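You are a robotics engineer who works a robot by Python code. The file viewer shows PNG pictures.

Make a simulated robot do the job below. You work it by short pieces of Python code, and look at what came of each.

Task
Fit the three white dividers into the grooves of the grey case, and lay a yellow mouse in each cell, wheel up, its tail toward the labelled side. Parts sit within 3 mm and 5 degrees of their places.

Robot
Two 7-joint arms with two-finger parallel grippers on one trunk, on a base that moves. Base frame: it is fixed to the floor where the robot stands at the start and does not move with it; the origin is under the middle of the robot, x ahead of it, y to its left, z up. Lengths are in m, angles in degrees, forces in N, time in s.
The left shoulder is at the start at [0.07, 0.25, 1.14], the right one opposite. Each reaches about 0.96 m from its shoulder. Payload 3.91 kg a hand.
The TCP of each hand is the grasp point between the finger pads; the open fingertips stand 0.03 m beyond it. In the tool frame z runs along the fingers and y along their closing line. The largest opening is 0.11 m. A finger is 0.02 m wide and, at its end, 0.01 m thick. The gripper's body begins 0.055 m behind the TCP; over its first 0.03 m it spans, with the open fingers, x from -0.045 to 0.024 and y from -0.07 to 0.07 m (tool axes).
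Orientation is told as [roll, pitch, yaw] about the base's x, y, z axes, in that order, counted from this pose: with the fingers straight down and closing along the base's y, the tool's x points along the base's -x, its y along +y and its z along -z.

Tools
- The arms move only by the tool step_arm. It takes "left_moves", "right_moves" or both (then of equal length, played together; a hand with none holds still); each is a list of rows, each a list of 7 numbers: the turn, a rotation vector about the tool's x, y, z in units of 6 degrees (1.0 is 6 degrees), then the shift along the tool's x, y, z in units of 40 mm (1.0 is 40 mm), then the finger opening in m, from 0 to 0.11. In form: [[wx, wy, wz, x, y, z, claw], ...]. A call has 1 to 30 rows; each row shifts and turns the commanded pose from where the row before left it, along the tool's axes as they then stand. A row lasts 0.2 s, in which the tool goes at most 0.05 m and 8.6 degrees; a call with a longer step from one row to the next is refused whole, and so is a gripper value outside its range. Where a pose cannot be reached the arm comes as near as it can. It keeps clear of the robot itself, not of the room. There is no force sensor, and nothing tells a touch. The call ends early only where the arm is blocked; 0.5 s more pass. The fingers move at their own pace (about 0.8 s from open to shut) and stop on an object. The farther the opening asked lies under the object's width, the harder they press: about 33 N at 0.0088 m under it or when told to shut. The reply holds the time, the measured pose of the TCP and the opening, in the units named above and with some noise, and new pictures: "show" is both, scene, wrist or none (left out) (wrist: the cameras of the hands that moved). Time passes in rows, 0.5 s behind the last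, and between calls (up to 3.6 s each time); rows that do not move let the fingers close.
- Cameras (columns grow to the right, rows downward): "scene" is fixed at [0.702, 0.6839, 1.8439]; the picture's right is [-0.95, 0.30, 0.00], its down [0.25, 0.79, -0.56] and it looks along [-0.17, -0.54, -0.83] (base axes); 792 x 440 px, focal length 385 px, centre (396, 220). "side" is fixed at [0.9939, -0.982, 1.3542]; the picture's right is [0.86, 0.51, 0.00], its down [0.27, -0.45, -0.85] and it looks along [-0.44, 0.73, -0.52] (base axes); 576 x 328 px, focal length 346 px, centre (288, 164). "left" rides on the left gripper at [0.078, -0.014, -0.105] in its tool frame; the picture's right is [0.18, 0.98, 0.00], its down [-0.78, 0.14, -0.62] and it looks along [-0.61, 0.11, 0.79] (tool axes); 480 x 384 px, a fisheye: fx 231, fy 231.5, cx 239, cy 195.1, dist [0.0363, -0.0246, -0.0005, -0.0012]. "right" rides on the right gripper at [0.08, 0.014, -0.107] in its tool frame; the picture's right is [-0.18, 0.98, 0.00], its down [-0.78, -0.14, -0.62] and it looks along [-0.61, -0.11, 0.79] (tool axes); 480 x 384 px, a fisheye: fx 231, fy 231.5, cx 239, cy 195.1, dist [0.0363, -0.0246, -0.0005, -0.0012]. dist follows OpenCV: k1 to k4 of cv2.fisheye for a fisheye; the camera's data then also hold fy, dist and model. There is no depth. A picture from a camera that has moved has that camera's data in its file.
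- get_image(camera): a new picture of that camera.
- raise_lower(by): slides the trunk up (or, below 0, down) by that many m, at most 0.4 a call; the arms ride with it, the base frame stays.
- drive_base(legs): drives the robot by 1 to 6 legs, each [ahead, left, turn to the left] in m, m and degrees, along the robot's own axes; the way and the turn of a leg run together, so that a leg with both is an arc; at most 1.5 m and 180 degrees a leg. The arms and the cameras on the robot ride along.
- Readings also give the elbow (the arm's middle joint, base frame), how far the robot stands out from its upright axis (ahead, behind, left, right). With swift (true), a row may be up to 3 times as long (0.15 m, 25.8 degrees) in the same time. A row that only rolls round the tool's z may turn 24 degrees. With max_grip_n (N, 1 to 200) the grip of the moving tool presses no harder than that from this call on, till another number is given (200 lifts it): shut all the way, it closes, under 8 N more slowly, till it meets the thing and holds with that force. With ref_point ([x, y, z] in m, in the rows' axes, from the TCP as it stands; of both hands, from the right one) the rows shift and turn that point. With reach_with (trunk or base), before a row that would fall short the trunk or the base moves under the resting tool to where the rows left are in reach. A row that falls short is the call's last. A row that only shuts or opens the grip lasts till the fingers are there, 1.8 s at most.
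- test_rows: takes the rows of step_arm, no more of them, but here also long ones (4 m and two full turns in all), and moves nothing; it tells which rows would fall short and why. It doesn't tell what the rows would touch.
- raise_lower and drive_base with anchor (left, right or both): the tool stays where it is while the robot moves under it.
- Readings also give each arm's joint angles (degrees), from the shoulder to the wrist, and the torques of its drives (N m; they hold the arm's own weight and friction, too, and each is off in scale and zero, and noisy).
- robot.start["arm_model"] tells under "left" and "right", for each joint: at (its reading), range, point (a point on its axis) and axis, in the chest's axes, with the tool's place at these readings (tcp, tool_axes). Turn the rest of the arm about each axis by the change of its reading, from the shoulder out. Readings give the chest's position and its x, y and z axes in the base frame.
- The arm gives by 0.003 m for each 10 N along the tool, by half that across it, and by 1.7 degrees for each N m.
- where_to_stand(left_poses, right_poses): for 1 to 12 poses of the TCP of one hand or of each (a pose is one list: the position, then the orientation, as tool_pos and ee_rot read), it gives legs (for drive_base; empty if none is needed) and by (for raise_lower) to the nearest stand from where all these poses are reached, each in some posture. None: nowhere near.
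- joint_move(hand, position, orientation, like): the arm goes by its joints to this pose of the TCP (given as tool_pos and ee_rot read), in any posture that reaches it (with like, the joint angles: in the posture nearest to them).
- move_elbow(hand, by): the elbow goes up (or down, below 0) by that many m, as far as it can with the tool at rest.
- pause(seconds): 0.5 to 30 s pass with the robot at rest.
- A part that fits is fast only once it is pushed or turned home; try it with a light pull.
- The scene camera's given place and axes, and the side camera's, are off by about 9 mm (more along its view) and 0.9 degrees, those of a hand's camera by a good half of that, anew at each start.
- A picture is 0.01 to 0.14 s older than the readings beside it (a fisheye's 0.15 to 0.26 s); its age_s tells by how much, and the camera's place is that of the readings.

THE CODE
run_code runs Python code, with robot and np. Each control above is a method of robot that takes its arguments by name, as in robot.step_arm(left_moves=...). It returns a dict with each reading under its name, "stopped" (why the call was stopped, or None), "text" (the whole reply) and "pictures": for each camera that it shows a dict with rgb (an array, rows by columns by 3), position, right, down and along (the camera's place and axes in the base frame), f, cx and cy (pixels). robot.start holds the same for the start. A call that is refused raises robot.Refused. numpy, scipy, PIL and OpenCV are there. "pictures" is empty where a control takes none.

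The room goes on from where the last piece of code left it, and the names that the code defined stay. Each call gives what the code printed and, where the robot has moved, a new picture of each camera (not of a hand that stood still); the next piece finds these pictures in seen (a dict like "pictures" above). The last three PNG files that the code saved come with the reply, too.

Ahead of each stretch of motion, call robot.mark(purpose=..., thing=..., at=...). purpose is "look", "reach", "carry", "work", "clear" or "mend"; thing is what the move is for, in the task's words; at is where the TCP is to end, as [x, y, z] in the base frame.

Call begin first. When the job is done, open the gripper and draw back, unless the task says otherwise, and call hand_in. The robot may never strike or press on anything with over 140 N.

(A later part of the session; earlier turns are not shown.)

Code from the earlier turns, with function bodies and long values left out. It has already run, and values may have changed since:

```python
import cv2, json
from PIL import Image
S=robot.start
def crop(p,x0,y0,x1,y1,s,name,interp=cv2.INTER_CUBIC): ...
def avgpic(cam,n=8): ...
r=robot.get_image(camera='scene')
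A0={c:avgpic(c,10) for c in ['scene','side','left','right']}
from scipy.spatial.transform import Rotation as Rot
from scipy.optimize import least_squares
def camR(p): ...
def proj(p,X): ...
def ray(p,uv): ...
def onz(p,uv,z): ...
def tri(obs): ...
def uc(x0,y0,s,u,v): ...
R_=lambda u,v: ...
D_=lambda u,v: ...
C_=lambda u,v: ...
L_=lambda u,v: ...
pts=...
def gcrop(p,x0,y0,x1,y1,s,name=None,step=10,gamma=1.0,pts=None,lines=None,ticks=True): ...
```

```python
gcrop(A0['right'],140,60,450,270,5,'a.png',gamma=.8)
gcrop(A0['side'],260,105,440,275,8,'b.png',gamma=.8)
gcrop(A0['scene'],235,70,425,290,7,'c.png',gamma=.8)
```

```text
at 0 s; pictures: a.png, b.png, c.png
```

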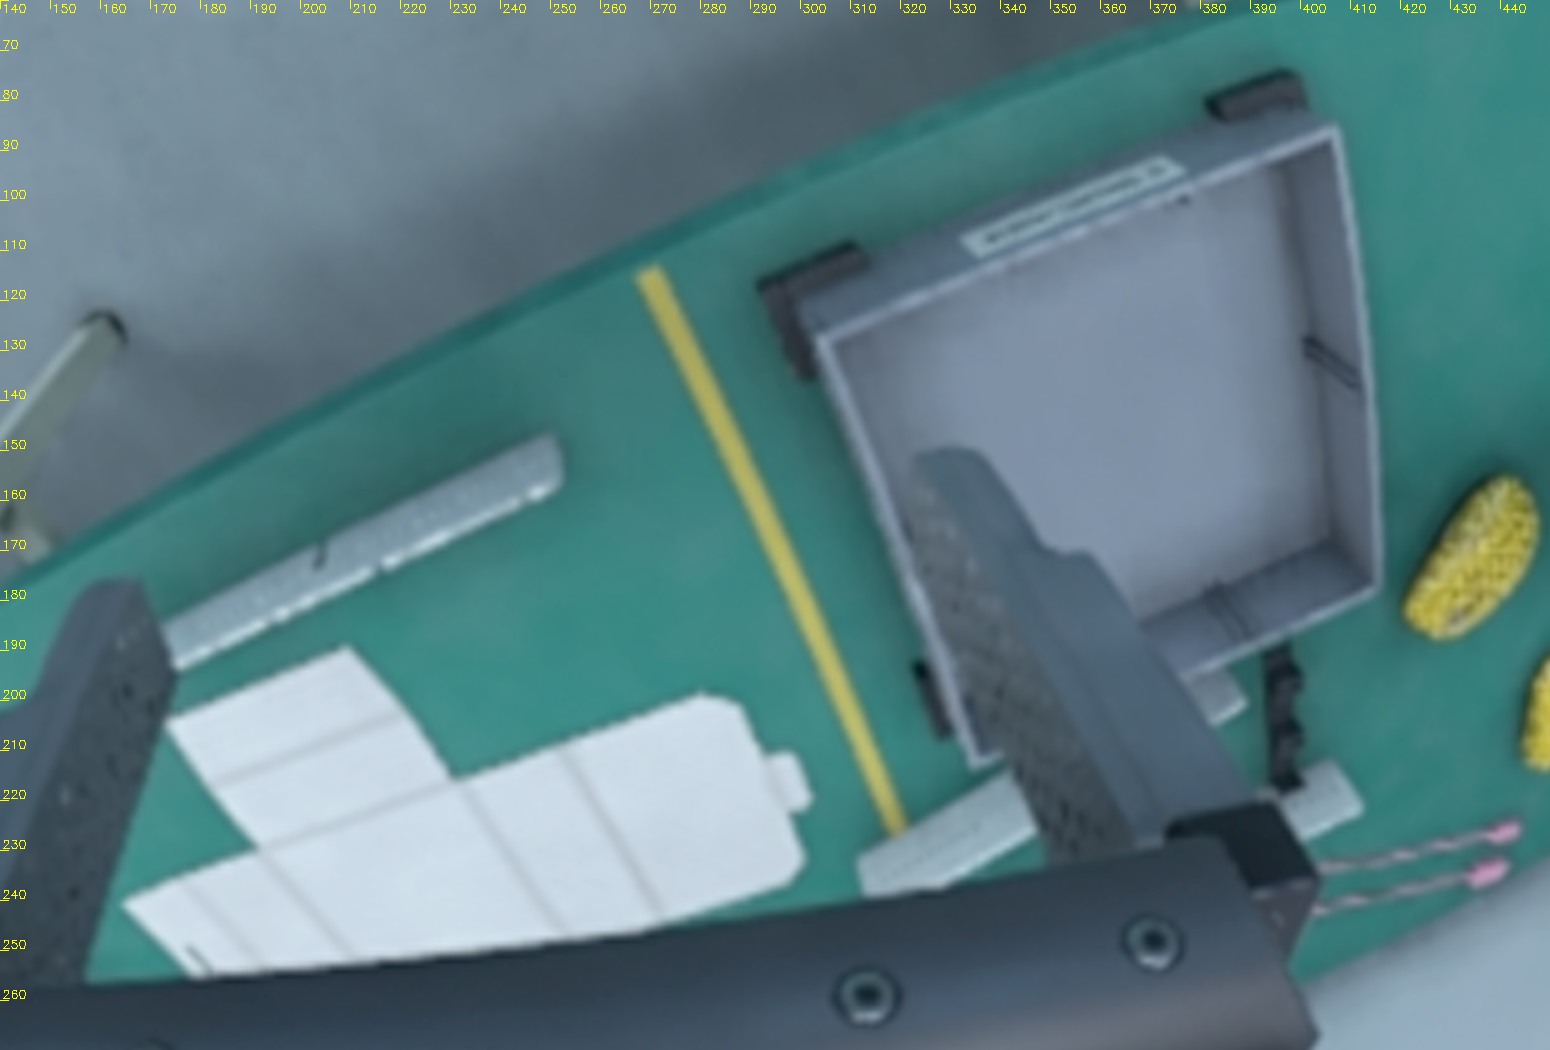

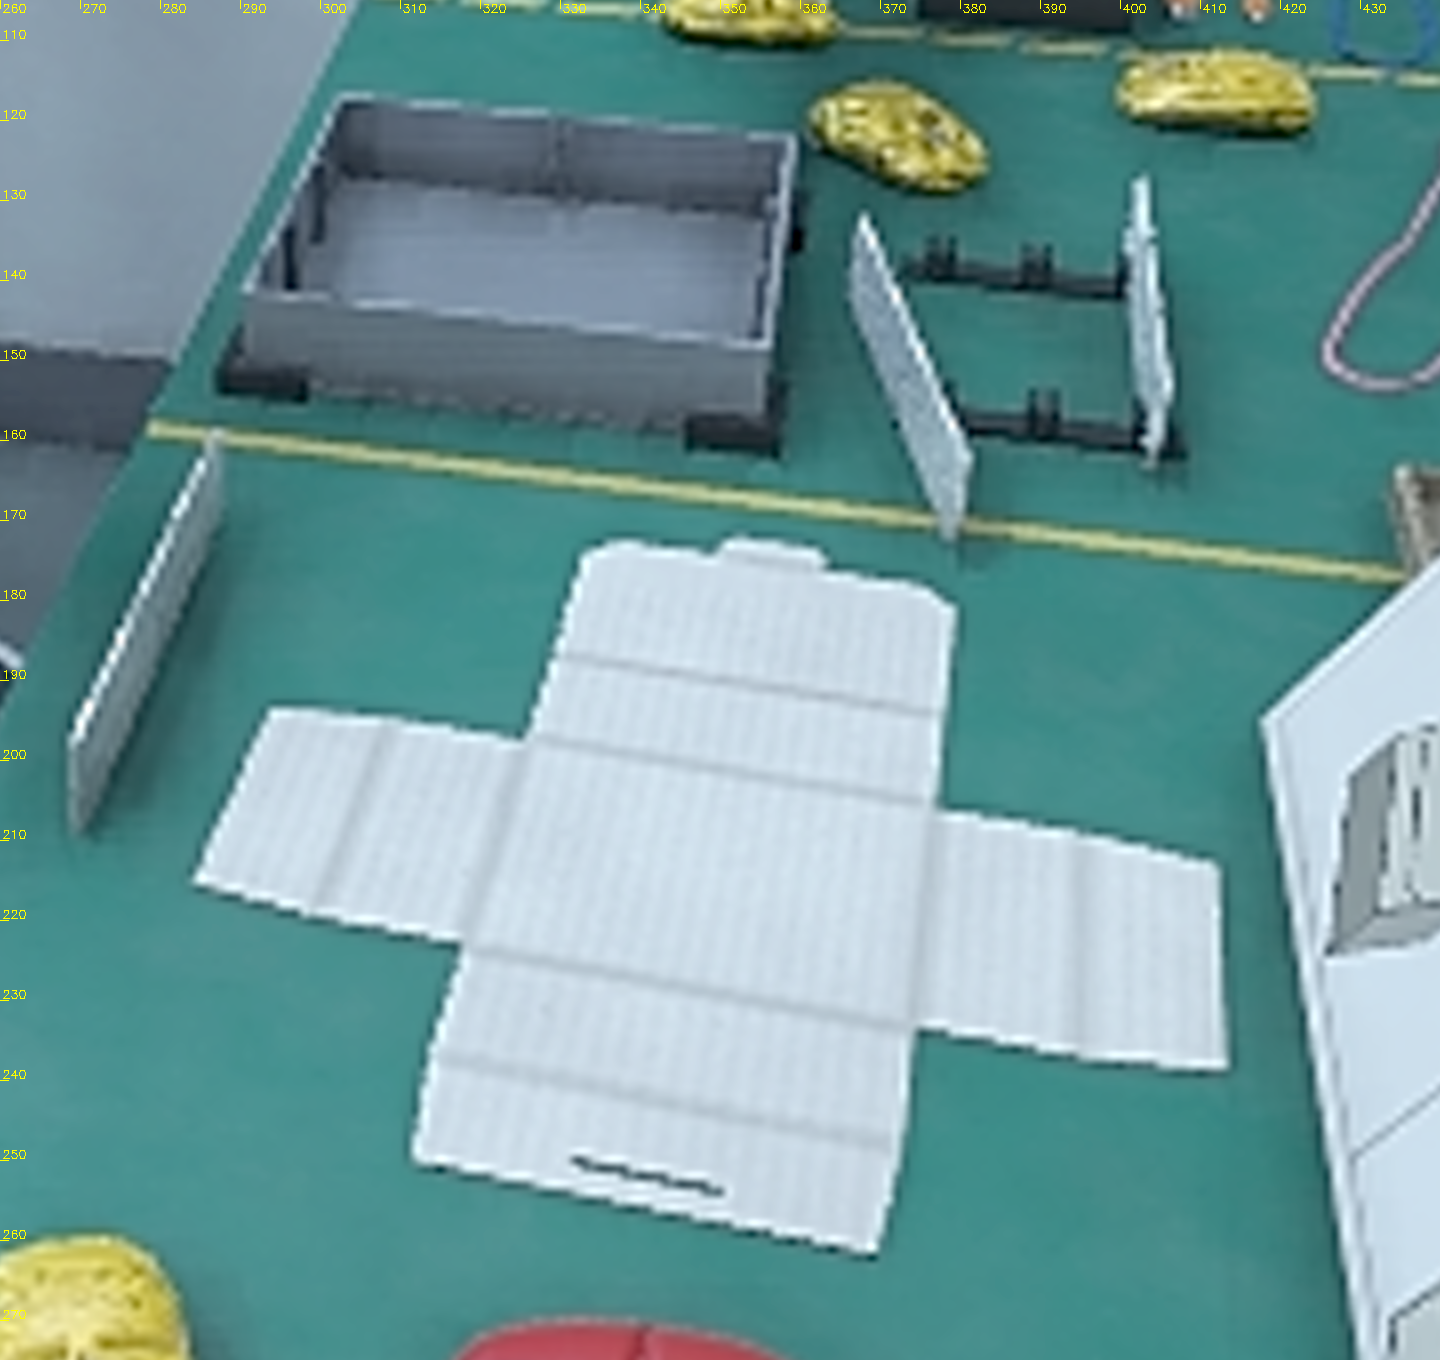

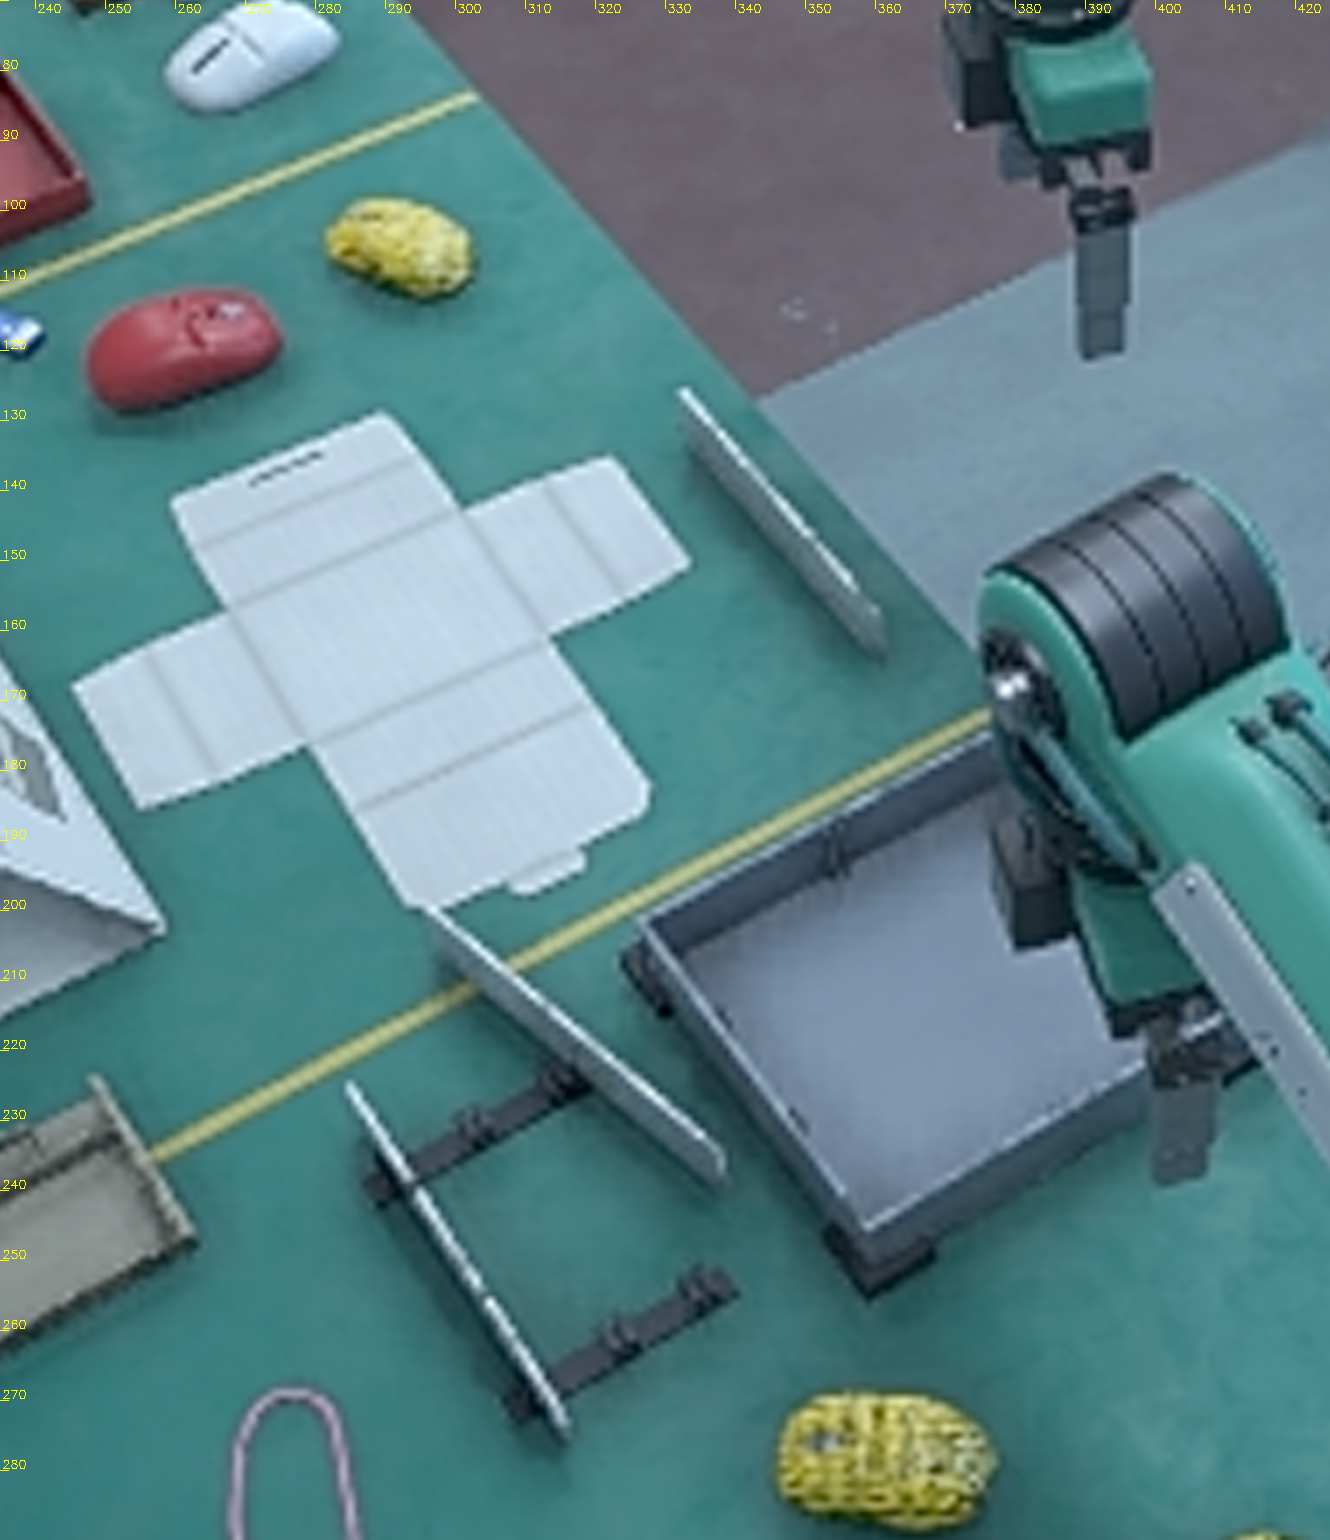

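```python
def toolR(rpy): return Rot.from_euler('xyz',rpy,degrees=True).as_matrix()@np.diag([-1,1,-1.])
def corr(p,d):
    q=dict(p); R=camR(p)
    q['position']=p['position']+R@d[:3]; R2=R@Rot.from_rotvec(d[3:6]).as_matrix()
    q['right'],q['down'],q['along']=R2.T
    return q
r_=lambda u,v:('right',np.array([140+u/5,60+v/5]))
d_=lambda u,v:('side',np.array([260+u/8,105+v/8]))
d2=lambda u,v:('side',np.array([220+u/6,0+v/6]))
c_=lambda u,v:('scene',np.array([235+u/7,70+v/7]))
l_=lambda u,v:('left',np.array([0+u/6,10+v/6]))
l2=lambda u,v:('left',np.array([210+u/5,60+v/5]))
c0=lambda u,v:('scene',uc(200,80,4,u,v))
d0=lambda u,v:('side',uc(230,60,5,u,v))
T={'c_nr':[r_(821,340),d_(249,289),l_(361,348)],
'c_nl':[r_(1335,131),d_(341,97),l_(986,93)],
'c_fl':[r_(1378,587),d_(794,137),l_(1157,860),c_(867,1230)],
'c_fr':[r_(975,763),d_(768,345),l_(585,952),c_(644,921)],
'dA_l':[r_(562,487),d_(217,433),c_(878,615),l_(172,494)],
'dA_r':[d_(75,742),c_(684,391)],
'dA_lb':[r_(555,433),c_(884,655),l_(243,458)],
'dB_l':[r_(1246,705),d_(864,216),c_(722,1160),l_(957,994)],
'dB_r':[d_(968,460),c_(428,906),l_(537,1152)],
'dB_rb':[d_(950,540),r_(857,858),l_(572,1095)],
'dC_l':[r_(1363,808),d_(1142,179),c_(565,1424),l_(1254,1255)],
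'dC_r':[d_(1167,396),c_(349,1084)],
'dC_lb':[r_(1337,760),l_(1263,1180)],
'k1':[r_(349,646),d_(272,708),c_(691,564),l_(117,664)],
'k2':[r_(165,723),d_(192,882),c_(613,456),l_(12,715)],
'k3':[r_(451,780),d_(527,740),c_(551,638),l_(198,852)],
'k4':[r_(258,848),d_(463,943),c_(466,511),l_(77,890)],
'k5':[r_(121,905),d_(411,1161),c_(385,411)],
'k6':[d_(879,1254),c_(169,498),l_(106,1133)],
'k7':[d_(917,1028),c_(225,611),l_(200,1130)],
'k8':[d_(939,808),c_(305,745),l_(331,1115)],
'k9':[d_(1229,1070),c_(71,687),l_(286,1263)],
'k10':[d_(1220,864),c_(139,810),l_(408,1263)],
'ktape':[r_(648,270),d_(148,428),l_(326,281)],
'box1':[l2(712,583),c0(780,980),d2(942,550)],
'box2':[l2(1036,551),c0(920,1178),d2(945,485)],
'box3':[l2(967,765),c0(775,1287),d2(1092,490)],
'tcorner':[d2(606,440),('scene',np.array([592.5,409.]))],
'tcorner2':[d0(1063,110),l2(1135,878)],
}
Rl=toolR(S['left_ee_rot']);Rr=toolR(S['right_ee_rot']);pl=np.array(S['left_tool_pos']);pr=np.array(S['right_tool_pos'])
known=[(pr+Rr@[0,-.06,.03],d2(145,553)),(pr+Rr@[0,.06,.03],d2(297,479)),(pl+Rl@[0,-.06,.03],d2(702,395)),(pl+Rl@[0,.06,.03],d2(784,349)),
(pr+Rr@[0,.063,.03],c_(1103,356)),(pl+Rl@[0,.063,.03],c_(1181,1180))]
for X,(c,uv) in known: print(c,proj(A0[c],X)[0]-uv)
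cams=['scene','side','left','right'];names=list(T)
X0=np.array([tri([(A0[c],uv) for c,uv in T[n]])[0] for n in names])
sig={'scene':[.007,.007,.012]+[.012]*3,'side':[.007,.007,.012]+[.012]*3,'left':[.004]*3+[.007]*3,'right':[.004]*3+[.007]*3}
def res(x):
    cc={c:corr(A0[c],x[6*i:6*i+6]) for i,c in enumerate(cams)}; X=x[25:].reshape(-1,3); o=[]
    for i,c in enumerate(cams): o+=list(x[6*i:6*i+6]/sig[c])
    for n,Xi in zip(names,X):
        for c,uv in T[n]: o+=list((proj(cc[c],Xi)[0]-uv+(.5 if c in('scene','side') else 0)*0)/.4)
        if n[0]=='k': o.append((Xi[2]-x[24])/.001)
        if n[0]=='t': o.append((Xi[2]-x[24])/.002)
    for Xk,(c,uv) in known: o+=list((proj(cc[c],Xk)[0]-uv)/.7)
    return np.array(o)
sol=least_squares(res,np.r_[np.zeros(24),.8,X0.ravel()],loss='soft_l1')
CD={c:sol.x[6*i:6*i+6] for i,c in enumerate(cams)}
print(CD,sol.x[24],sol.cost)
B0={c:corr(A0[c],CD[c]) for c in cams}
XP=dict(zip(names,sol.x[25:].reshape(-1,3)))
for n in names: print(n,XP[n],[np.round(proj(B0[c],XP[n])[0]-uv,1) for c,uv in T[n]])
for X,(c,uv) in known: print(c,proj(B0[c],X)[0]-uv)
```

```text
side [0.422 0.329]
side [0.1324 0.3776]
side [0.2159 0.0914]
side [ 0.0796 -0.1678]
scene [0.0611 5.8696]
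scene [0.2102 5.2139]
{'scene': array([-0.0031, -0.0098,  0.0013, -0.0234,  0.0033, -0.0018]), 'side': array([-0.0001,  0.0051,  0.0052,  0.0051,  0.001 , -0.    ]), 'left': array([ 0.0031,  0.0017, -0.0152,  0.0025,  0.003 , -0.0088]), 'right': array([-0.0037, -0.0031, -0.0051,  0.004 , -0.0037,  0.0004])} 0.7994885379512141 41.140212801180375
c_nr [ 0.5042 -0.1378  0.8391] [array([ 0.3, -0.2]), array([0.2, 1.1]), array([-0.5,  0. ])]
c_nl [0.4425 0.049  0.8422] [array([ 0. , -0.1]), array([-0., -0.]), array([-0. ,  0.1])]
c_fl [0.6358 0.1111 0.8424] [array([-0.1,  0.2]), array([-0.2,  0.1]), array([0.1, 0.1]), array([0.5, 0. ])]
c_fr [ 0.6955 -0.0752  0.8414] [array([ 0.3, -0.3]), array([-0.4,  0.2]), array([-0.5,  0.2]), array([-0.3,  0.5])]
dA_l [ 0.5444 -0.2284  0.8379] [array([-0.6,  0.1]), array([ 0.5, -0.9]), array([ 0.1, -0. ]), array([ 0.5, -0.2])]
dA_r [ 0.6027 -0.4141  0.8351] [array([-0., -0.]), array([-0.,  0.])]
dA_lb [ 0.5427 -0.2281  0.8028] [array([-0.1,  0.8]), array([0.4, 0.9]), array([-0.1, -0.3])]
dB_l [0.6896 0.0543 0.8415] [array([ 0., -0.]), array([ 0.2, -0.1]), array([-0.7, -0.9]), array([ 0.2, -0.3])]
dB_r [ 0.7878 -0.1153  0.8396] [array([-0.1, -0. ]), array([-0.1,  0.2]), array([-0.1,  0. ])]
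dB_rb [ 0.7864 -0.1163  0.8059] [array([-0. , -0.1]), array([-0.1,  0.8]), array([ 0.2, -0.4])]
dC_l [0.7786 0.1543 0.84  ] [array([-0.1, -0.1]), array([ 0.1, -0.2]), array([-0.9, -1.7]), array([ 0.5, -0.2])]
dC_r [ 0.8368 -0.0305  0.8388] [array([-0., -0.]), array([-0.,  0.])]
dC_lb [0.7719 0.1527 0.8102] [array([ 0. , -0.1]), array([-0. ,  0.1])]
k1 [ 0.6219 -0.3251  0.7995] [array([-0.1,  0.1]), array([-0.,  0.]), array([0.4, 0.1]), array([0. , 0.1])]
k2 [ 0.646  -0.4161  0.7996] [array([-0.1, -0.4]), array([ 0., -0.]), array([ 0. , -0.2]), array([0.2, 0.5])]
k3 [ 0.7028 -0.2982  0.7993] [array([0.4, 0.2]), array([-0.3,  0.2]), array([-0.1, -0.2]), array([-0. , -0.1])]
k4 [ 0.7298 -0.399   0.7994] [array([0.2, 0. ]), array([-0.2,  0. ]), array([-0.3, -0. ]), array([-0.1, -0.1])]
k5 [ 0.7584 -0.4858  0.7996] [array([-0.2, -0.3]), array([ 0.2, -0.1]), array([-0.1, -0. ])]
k6 [ 0.8784 -0.4533  0.7997] [array([-0.,  0.]), array([-0.1,  0.2]), array([-0.1, -0.1])]
k7 [ 0.8592 -0.365   0.7995] [array([0.1, 0. ]), array([0.1, 0. ]), array([-0.1, -0. ])]
k8 [ 0.8317 -0.2632  0.7994] [array([-0. ,  0.1]), array([0.4, 0.1]), array([-0.1,  0.3])]
k9 [ 0.9401 -0.3374  0.7997] [array([-0.1,  0.1]), array([ 0. , -0.2]), array([0.3, 0.1])]
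k10 [ 0.9158 -0.2463  0.7999] [array([0. , 0.1]), array([0.1, 0.1]), array([ 0., -0.])]
ktape [ 0.487  -0.1871  0.7991] [array([ 0. , -0.2]), array([ 0.2, -0.1]), array([-0.2,  0.1])]
box1 [0.6095 0.3781 0.8707] [array([-0. , -0.2]), array([-0.1,  0. ]), array([ 0.2, -0.3])]
box2 [0.5646 0.5177 0.8687] [array([0.1, 0. ]), array([-0.1, -0. ]), array([-0.1,  0.1])]
box3 [0.6649 0.5496 0.873 ] [array([-0.2,  0.1]), array([0.3, 0. ]), array([0.1, 0. ])]
tcorner [0.1996 0.7031 0.7998] [array([0.1, 0.1]), array([ 0., -0.])]
tcorner2 [0.7861 0.8984 0.7977] [array([-0.3, -0.1]), array([0. , 0.3])]
side [-0.0817 -0.1975]
side [-0.2401  0.028 ]
side [0.0558 0.0527]
side [-0.0729 -0.0727]
scene [-0.0312 -0.549 ]
scene [0.1557 0.2098]
at 0 s; pictures: none, as the robot has not moved
```

```python
def ortho(p,z,c,yaw,wx,wy,res=.0005,gamma=.8):
    # picture: up = +v (yaw direction), left = +u
    a=np.radians(yaw);V=np.array([np.cos(a),np.sin(a)]);U=np.array([-np.sin(a),np.cos(a)])
    H=int(wx/res);W=int(wy/res)
    jj,ii=np.meshgrid(np.arange(W),np.arange(H))
    v=(H/2-ii)*res;u=(W/2-jj)*res
    X=np.stack([c[0]+v*V[0]+u*U[0],c[1]+v*V[1]+u*U[1],np.full(v.shape,z)],-1).reshape(-1,3)
    q=proj(p,X).reshape(H,W,2).astype(np.float32)
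    im=cv2.remap(p['rgb'],q[...,0],q[...,1],cv2.INTER_CUBIC)
    return np.ascontiguousarray((255*(im/255.)**gamma).astype(np.uint8))
def ymask(im):
    f=im.astype(np.float32); return (np.minimum(f[...,0],f[...,1])-f[...,2])
def mice_in(p,z=.811,minA=100):
    y=ymask(p['rgb']); m=((y>12)).astype(np.uint8)
    m=cv2.morphologyEx(m,cv2.MORPH_CLOSE,np.ones((3,3)))
    cs,_=cv2.findContours(m,cv2.RETR_EXTERNAL,cv2.CHAIN_APPROX_NONE)
    m=np.zeros_like(m);cv2.drawContours(m,cs,-1,1,-1)
    m=cv2.morphologyEx(m,cv2.MORPH_OPEN,cv2.getStructuringElement(cv2.MORPH_ELLIPSE,(9,9)))
    cs,_=cv2.findContours(m,cv2.RETR_EXTERNAL,cv2.CHAIN_APPROX_NONE)
    out=[]
    for c in cs:
        if cv2.contourArea(c)<minA: continue
        X=onz(p,c[:,0,:],z)[:,:2]; e=cv2.fitEllipse((X*1000).astype(np.float32)); r=cv2.minAreaRect((X*1000).astype(np.float32))
        out.append((c[:,0,:],e,r)); print(np.round(e[0],1),np.round(e[1],1),round(e[2]-90,1),np.round(r[1],1))
    return out
for c in cams: print(c); mice_in(B0[c])
def fingerlines(tp,R,w):
    L=[]
    for s in(-1,1):
        for x in(-.01,.01):
            for y in(w/2,w/2+.01):
                L.append([tp+R@[x,s*y,z] for z in np.linspace(-.04,.03,8)])
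        L.append([tp+R@[x,s*y,.03] for x,y in[(-.01,w/2),(.01,w/2),(.01,w/2+.01),(-.01,w/2+.01),(-.01,w/2)]])
    return L
L=fingerlines(pl,Rl,.11)
gcrop(A0['left'],70,130,390,270,4.5,'a.png',gamma=.7,lines=[proj(B0['left'],l) for l in L]+[(proj(A0['left'],l),(0,255,255)) for l in L])
L=fingerlines(pr,Rr,.11)
gcrop(A0['right'],90,130,410,270,4.5,'b.png',gamma=.7,lines=[proj(B0['right'],l) for l in L]+[(proj(A0['right'],l),(0,255,255)) for l in L])
Image.fromarray(np.vstack([ortho(B0['scene'],.81,(.63,.0),18.1,.55,1.5,.001),ortho(B0['left'],.81,(.63,.0),18.1,.55,1.5,.001)])).save('c.png')
```

```text
scene
[589.9 587.4] [ 66.  113.5] 17.6 [107.9  63.2]
[438.8 574.8] [55.8 94.7] -20.2 [53.7 90.8]
[473.9 466.1] [56.8 93. ] 10.4 [89.4 55.4]
[773.2 328.2] [57.3 92.3] 11.8 [88.6 56.3]
[539.6 314. ] [57.  92.8] 24.7 [90.8 54.4]
[655.8 200. ] [59.3 89.8] -26.0 [59.1 86.2]
[ 726.8 -601. ] [57.6 88.5] -54.3 [59.7 89.6]
side
[ 729.2 -603.9] [ 56.3 101.4] -49.4 [54.6 97.1]
[653.6 209.9] [ 62.3 108. ] -55.8 [ 64.3 109.2]
[774.3 345. ] [62.9 93.3] 86.2 [62.7 98.5]
[528.4 327. ] [63.6 97.4] -62.4 [ 62.2 101.5]
[446.1 545.3] [ 71.1 230.3] -70.0 [ 68.6 223.8]
left
[771.8 330.2] [ 57.2 102.2] 18.1 [98.3 54.5]
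[607.6 641.9] [ 79.  128.3] 32.5 [121.3  82.1]
[655.2 203.1] [59. 94.] -25.6 [57.5 90.5]
[439.3 579.3] [67.7 96.4] -37.5 [68.3 92.2]
[538.8 316.3] [58.6 95.5] 23.8 [92.7 57.3]
[472.4 470. ] [66.  92.3] 4.5 [88.4 66.3]
right
[ 718.6 -611.7] [26. 78.] -47.2 [25.6 78.7]
[774.2 338.3] [ 64.2 111.9] 36.2 [112.9  65.1]
[656.1 207.8] [75.8 90.6] -36.8 [76.7 89.2]
[536.8 318.5] [65.  98.4] 29.0 [94.1 61. ]
at 0 s; pictures: a.png, b.png, c.png
```

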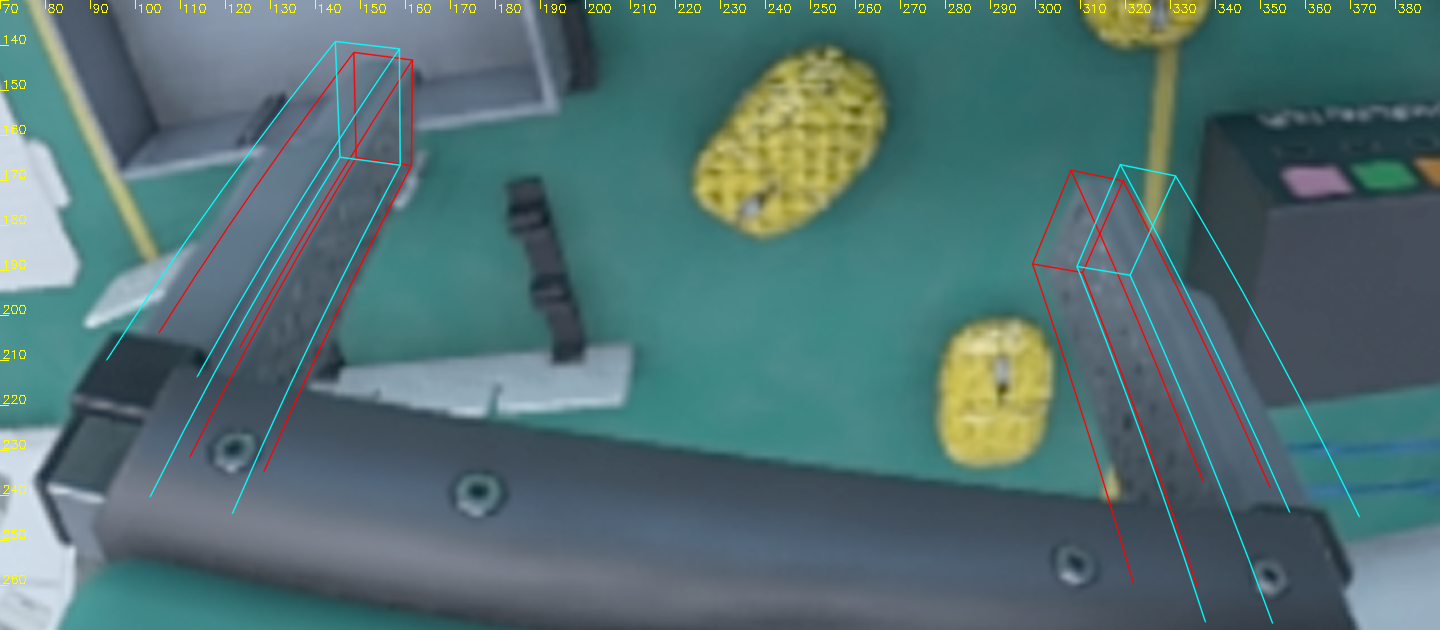

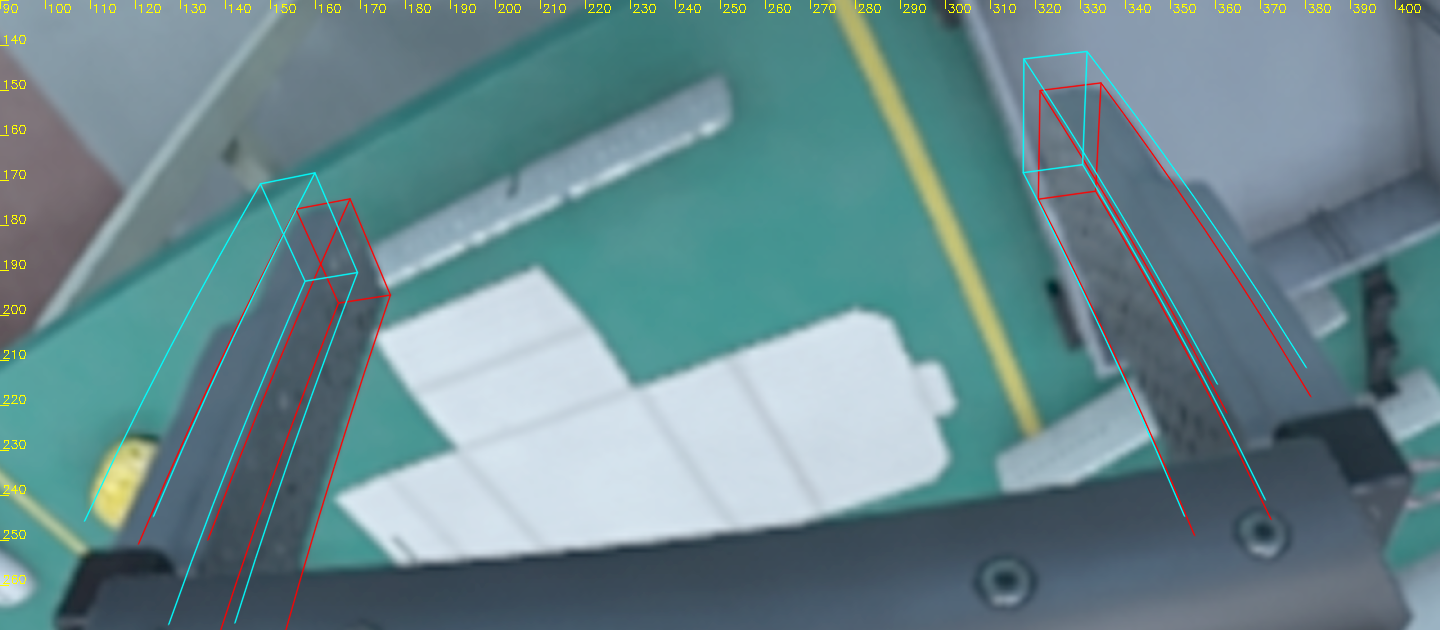

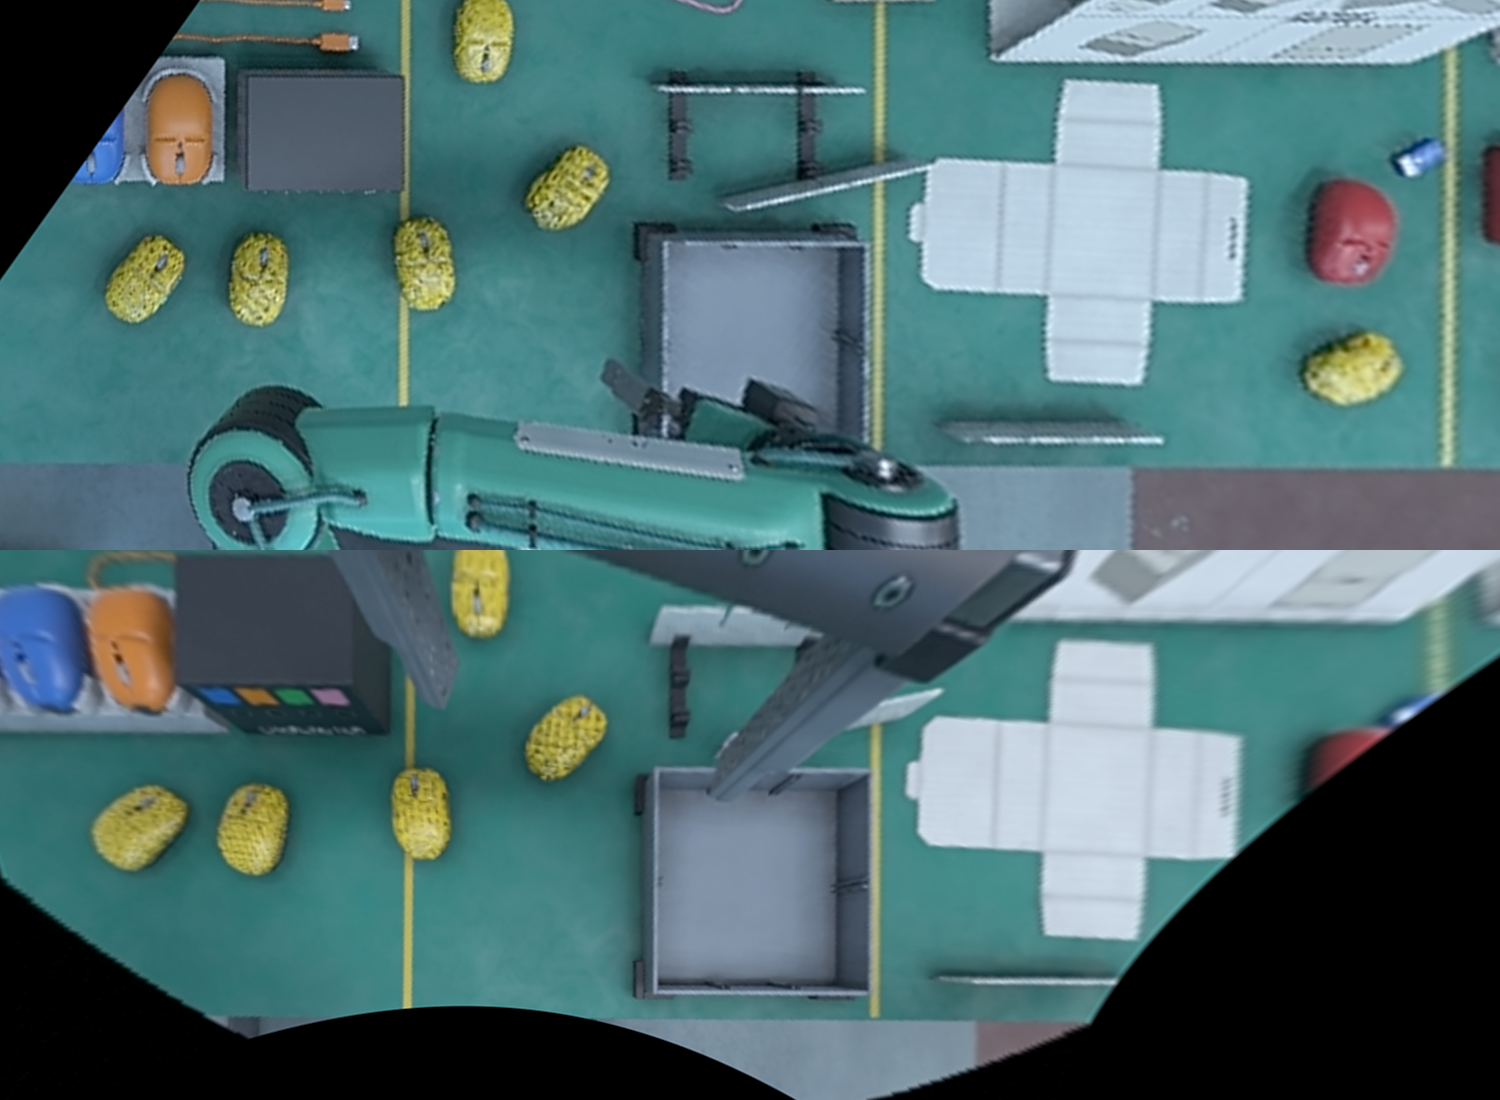

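```python
LP=[[.808,.062,.85,0,0,-72],[.808,.062,.93,0,0,-72],[.57,-.013,.85,0,0,-72],[.772,.329,.84,0,0,15],[.655,.2,.84,0,0,-26],[.54,.315,.84,0,0,24],[.473,.467,.84,0,0,10],[.44,.576,.84,0,0,-20],[.6,.06,.87,0,0,-162],[.739,-.03,.85,0,0,-60]]
RP=[[.5735,-.321,.85,0,0,-72.6],[.58,-.045,.85,0,0,18],[.728,-.602,.84,0,0,-52],[.739,-.03,.85,0,0,-60]]
print(robot.where_to_stand(left_poses=LP,right_poses=RP))
import inspect
print([m for m in dir(robot) if not m.startswith('_')])
```

```text
{'stopped': None, 'text': 'legs: [[0.15, -0.075, 0.0]]\nby: 0.0', 'legs': [[0.15, -0.075, 0.0]], 'by': 0.0, 'pictures': {}}
['Refused', 'start']
at 0 s; pictures: scene, side
```

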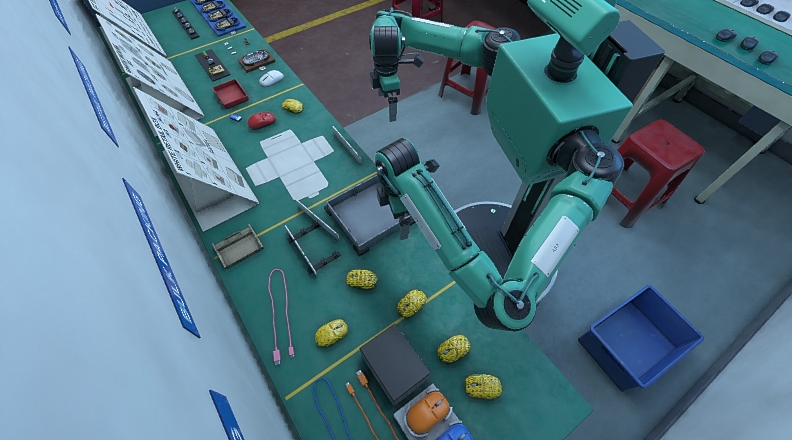

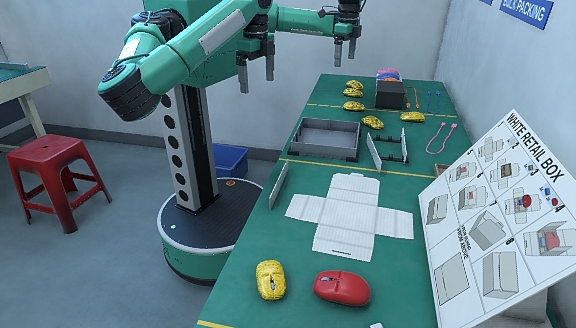

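```python
print(onz(B0['right'],[[340,37],[161,124],[403,20]],0.0))
gcrop(A0['right'],0,0,480,240,3,'a.png',gamma=.7,step=20)
gcrop(A0['side'],100,0,330,328,3.5,'b.png',gamma=.7,step=20)
CMD={'left':[pl.copy(),toolR([0,0,0]),.11],'right':[pr.copy(),toolR([0,0,0]),.11]}
LOG=[]
def rpy_of(R): return Rot.from_matrix(R@np.diag([-1,1,-1.])).as_euler('xyz',degrees=True)
def meas(r,h): return np.array(r[h+'_tool_pos']),toolR(r[h+'_ee_rot'])
def status(r,hands=('left','right')):
    print('t',r['time'],'stopped',r['stopped'])
    for h in hands:
        print(h,r[h+'_tool_pos'],r[h+'_ee_rot'],'w',r[h+'_gripper_width'],'| cmd',CMD[h][0],np.round(rpy_of(CMD[h][1]),2))
        print('   q',r[h+'_joint angles'],'tq',r[h+'_joint torques'],'el',r[h+'_elbow'])
def rows_from(start,poses):
    p,R=start[0].copy(),start[1].copy();rows=[]
    for q,Q,w in poses:
        rv=Rot.from_matrix(R.T@Q).as_rotvec(); d=R.T@(q-p)
        rows.append([*map(float,np.degrees(rv)/6),*map(float,d/.04),float(w)]);p,R=q,Q
    return rows
def path(start,wps,vmax=.04,wmax=8.,n=None,blend=.03,ease=True):
    """wps: (pos,rpy,width); one flowing path through them, corners rounded"""
    P=[np.r_[start[0],rpy_of(start[1]),start[2]]]
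    for p,e,w in wps: P.append(np.r_[p,e,w])
    P=np.array(P,float)
    P[0,5]+=360*np.round((YAW0[0]-P[0,5])/360) if YAW0[0] is not None else 0
    seg=np.maximum(np.linalg.norm(np.diff(P[:,:3],axis=0),axis=1)/vmax,np.linalg.norm(np.diff(P[:,3:6],axis=0),axis=1)/wmax)+1e-6
    s=np.r_[0,np.cumsum(seg)];N=600;ss=np.linspace(0,s[-1],N)
    D=np.stack([np.interp(ss,s,P[:,k]) for k in range(7)],1)
    k=int(min(blend/vmax/s[-1]*N,N//4))
    if k>0 and len(P)>2:
        ext=np.vstack([2*D[0]-D[k:0:-1],D,2*D[-1]-D[-2:-k-2:-1]])
        D=np.stack([np.convolve(ext[:,j],np.ones(2*k+1)/(2*k+1),'valid') for j in range(7)],1)
    if n is None: n=int(np.ceil(s[-1]))+(2 if ease else 0)
    if ease and n>=4:
        v=np.ones(n);v[0]=v[-1]=.35;v[1]=v[-2]=.75
    else: v=np.ones(n)
    t=np.cumsum(v)/v.sum()*(N-1)
    out=[np.array([np.interp(ti,np.arange(N),D[:,j]) for j in range(7)]) for ti in t]
    return [(o[:3],toolR(o[3:6]),float(np.clip(o[6],0,.11))) for o in out]
YAW0=[None]
def play(left=None,right=None,test=False,**kw):
    pp={'left':left,'right':right};n=max(len(v) for v in pp.values() if v)
    for h in pp:
        if pp[h]: pp[h]=list(pp[h])+[pp[h][-1]]*(n-len(pp[h]))
    if test:
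        r=robot.test_rows(**{h+'_moves':rows_from(CMD[h],v)[:30] for h,v in pp.items() if v});print(r['text']);return r
    for i in range(0,n,30):
        a={h+'_moves':rows_from(CMD[h],v[i:i+30]) for h,v in pp.items() if v}
        r=robot.step_arm(**a,**kw)
        for h,v in pp.items():
            if v: e=v[i:i+30][-1];CMD[h]=[e[0].copy(),e[1].copy(),e[2]]
        LOG.append(r)
        if r['stopped']: print('STOPPED',r['text']);break
    return r
```

```text
[[ 0.3834  0.2809  0.    ]
 [ 0.6939 -0.7149  0.    ]
 [ 0.2567  0.6879  0.    ]]
at 0 s; pictures: a.png, b.png
```

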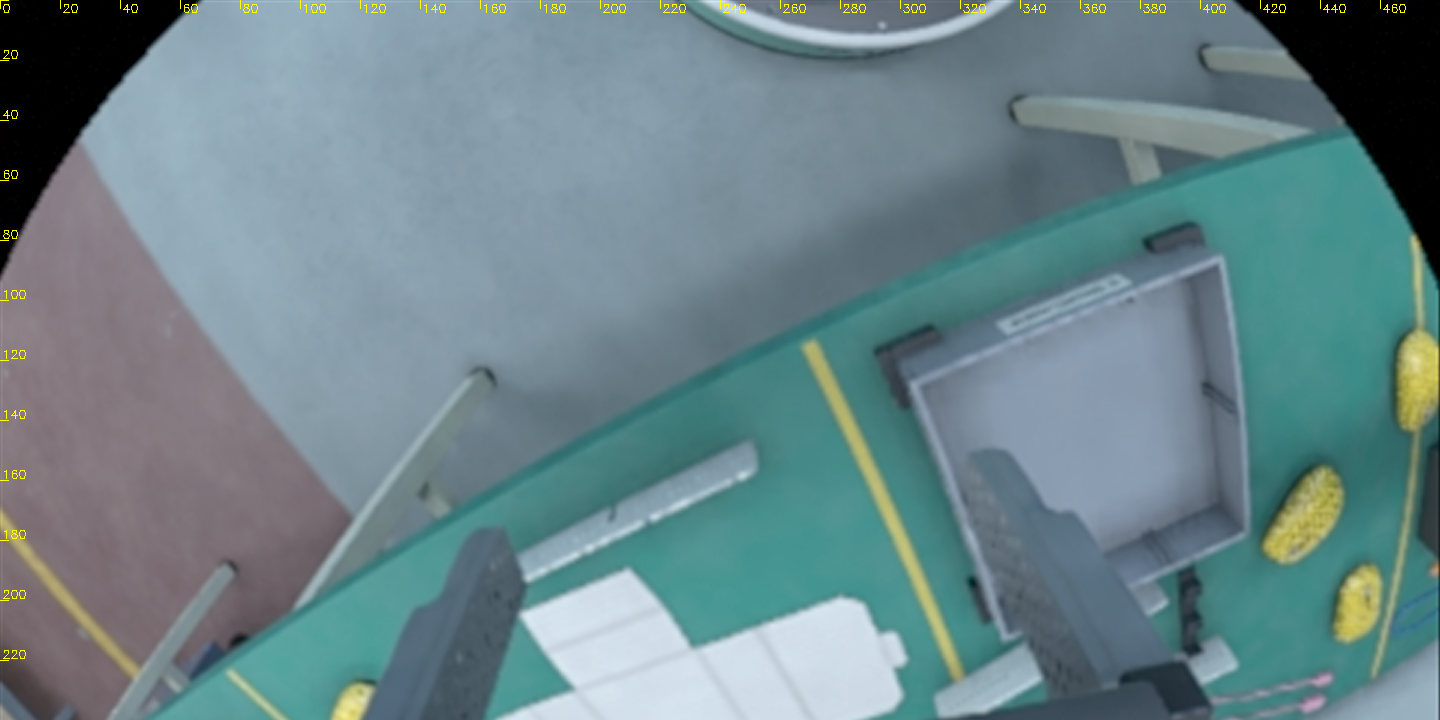

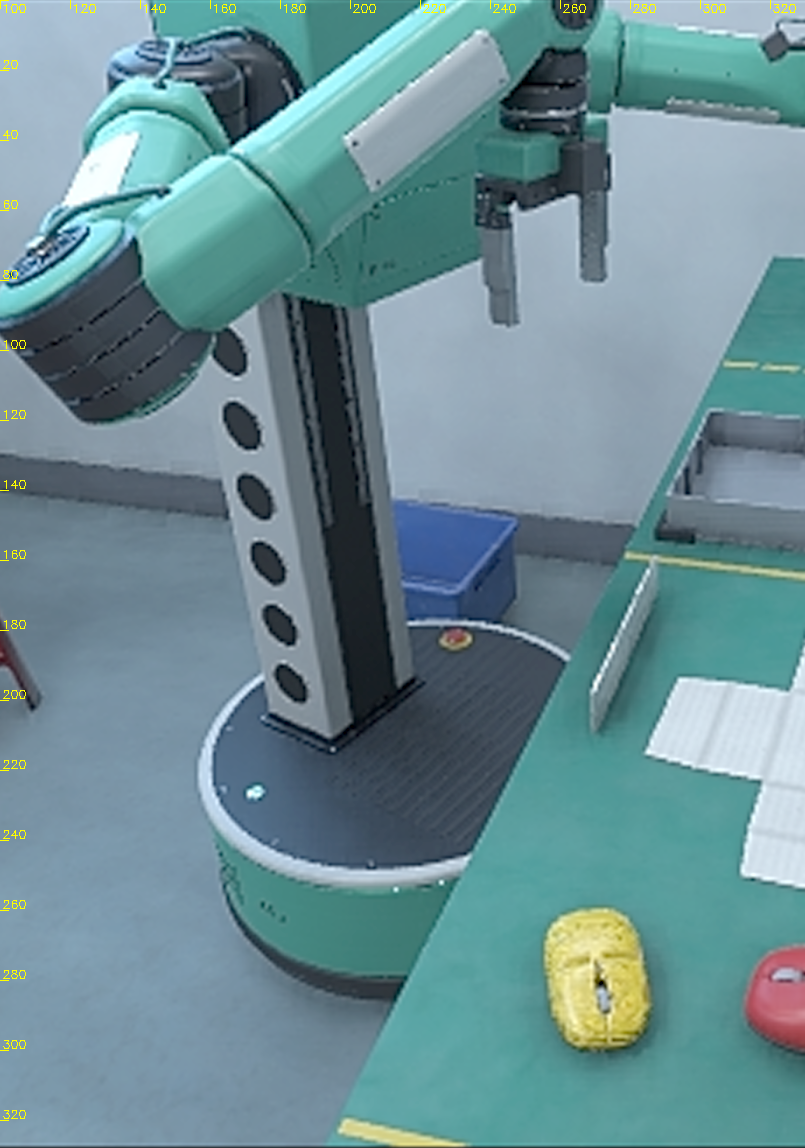

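```python
robot.mark(purpose='reach',thing='white divider in the rack',at=[.808,.062,.855])
r=robot.drive_base(legs=[[.14,-.07,0]])
print(r['text'])
LOG.append(r)
A1={c:avgpic(c,8) for c in cams}
R1=r
```

```text
time: 1.8
left_tool_pos: [0.6784, 0.0968, 1.0574]
left_ee_rot: [0.1, 0.2, 0.0]
left_gripper_width: 0.11
left_joint angles: [80.1, 36.3, -60.0, 108.2, 89.6, -115.3, 69.7]
left_joint torques: [22.33, 1.48, 8.24, 2.23, -0.02, -0.16, 0.36]
left_elbow: [0.5356, 0.4046, 1.0953]
right_tool_pos: [0.5866, -0.2963, 1.0696]
right_ee_rot: [0.1, 0.2, 0.1]
right_gripper_width: 0.1097
right_joint angles: [79.4, 49.7, -55.8, 124.9, -80.4, 115.2, -104.8]
right_joint torques: [15.99, 1.67, 8.9, -0.21, 0.06, -0.13, 0.02]
right_elbow: [0.4785, -0.6145, 1.102]
trunk travel left (down, up): [-0.575, 0.365]
robot x, y, heading: [0.1345, -0.0727, -0.1]
stands out: [0.591, 0.29, 0.554, 0.626]
chest position: [0.1448, -0.0685, 1.1393]
chest axes: [[1.0, 0.0012, -0.0047], [-0.0012, 1.0, 0.0007], [0.0047, -0.0007, 1.0]]
at 2 s; pictures: scene, right, left, side
```

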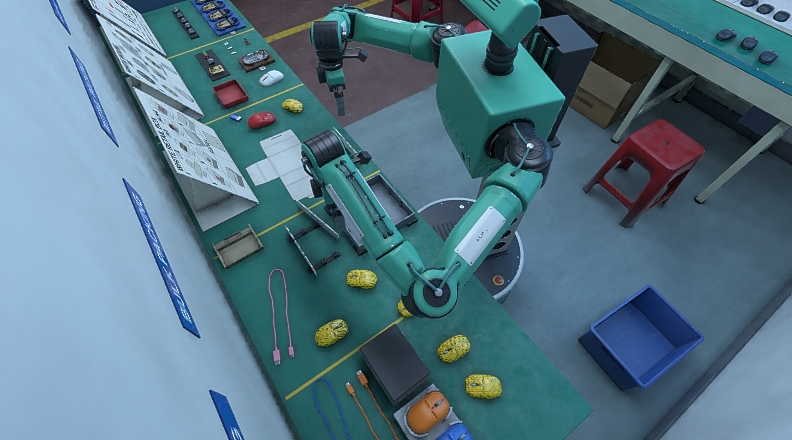

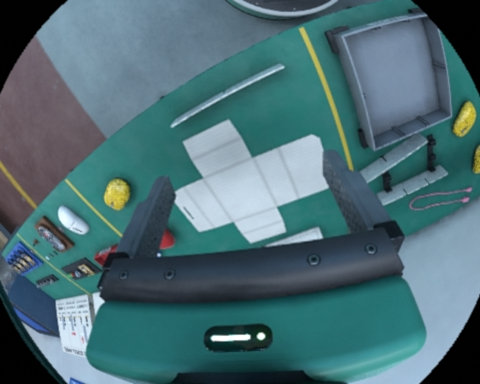

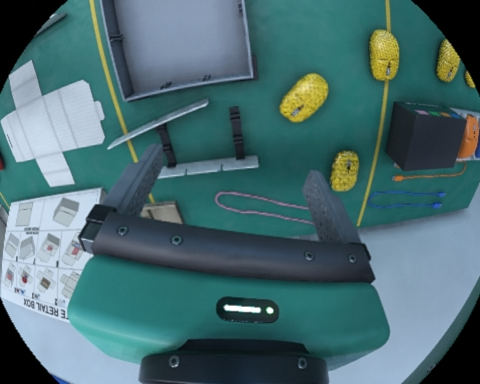

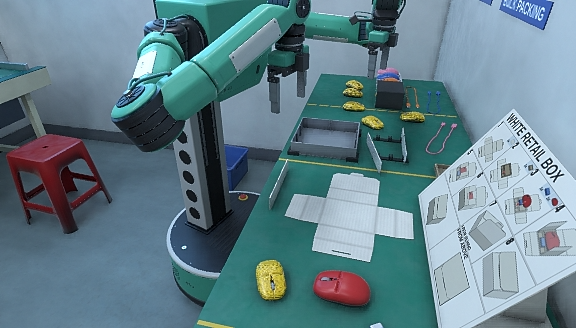

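```python
gcrop(A1['left'],80,0,280,190,7,'a.png',gamma=.8)
gcrop(A1['right'],310,0,480,220,7,'b.png',gamma=.8)
gcrop(A1['right'],160,20,340,250,6,'c.png',gamma=.8)
for c in ('left','right'):
    ps=[robot.get_image(camera=c)['pictures'][c] for _ in range(4)]
    print(c,[p['position'] for p in ps],[p['right'] for p in ps])
```

```text
left [array([0.5997, 0.0828, 1.1642]), array([0.5997, 0.0828, 1.1642]), array([0.5997, 0.0828, 1.1642]), array([0.5997, 0.0828, 1.1642])] [array([-0.1792,  0.9838,  0.0015]), array([-0.1792,  0.9838,  0.0015]), array([-0.1792,  0.9838,  0.0015]), array([-0.1792,  0.9838,  0.0015])]
right [array([ 0.5063, -0.2816,  1.1755]), array([ 0.5063, -0.2816,  1.1755]), array([ 0.5063, -0.2816,  1.1755]), array([ 0.5063, -0.2816,  1.1755])] [array([ 0.1759,  0.9844, -0.0004]), array([ 0.1759,  0.9844, -0.0004]), array([ 0.1759,  0.9844, -0.0004]), array([ 0.1759,  0.9844, -0.0004])]
at 2 s; pictures: a.png, b.png, c.png
```

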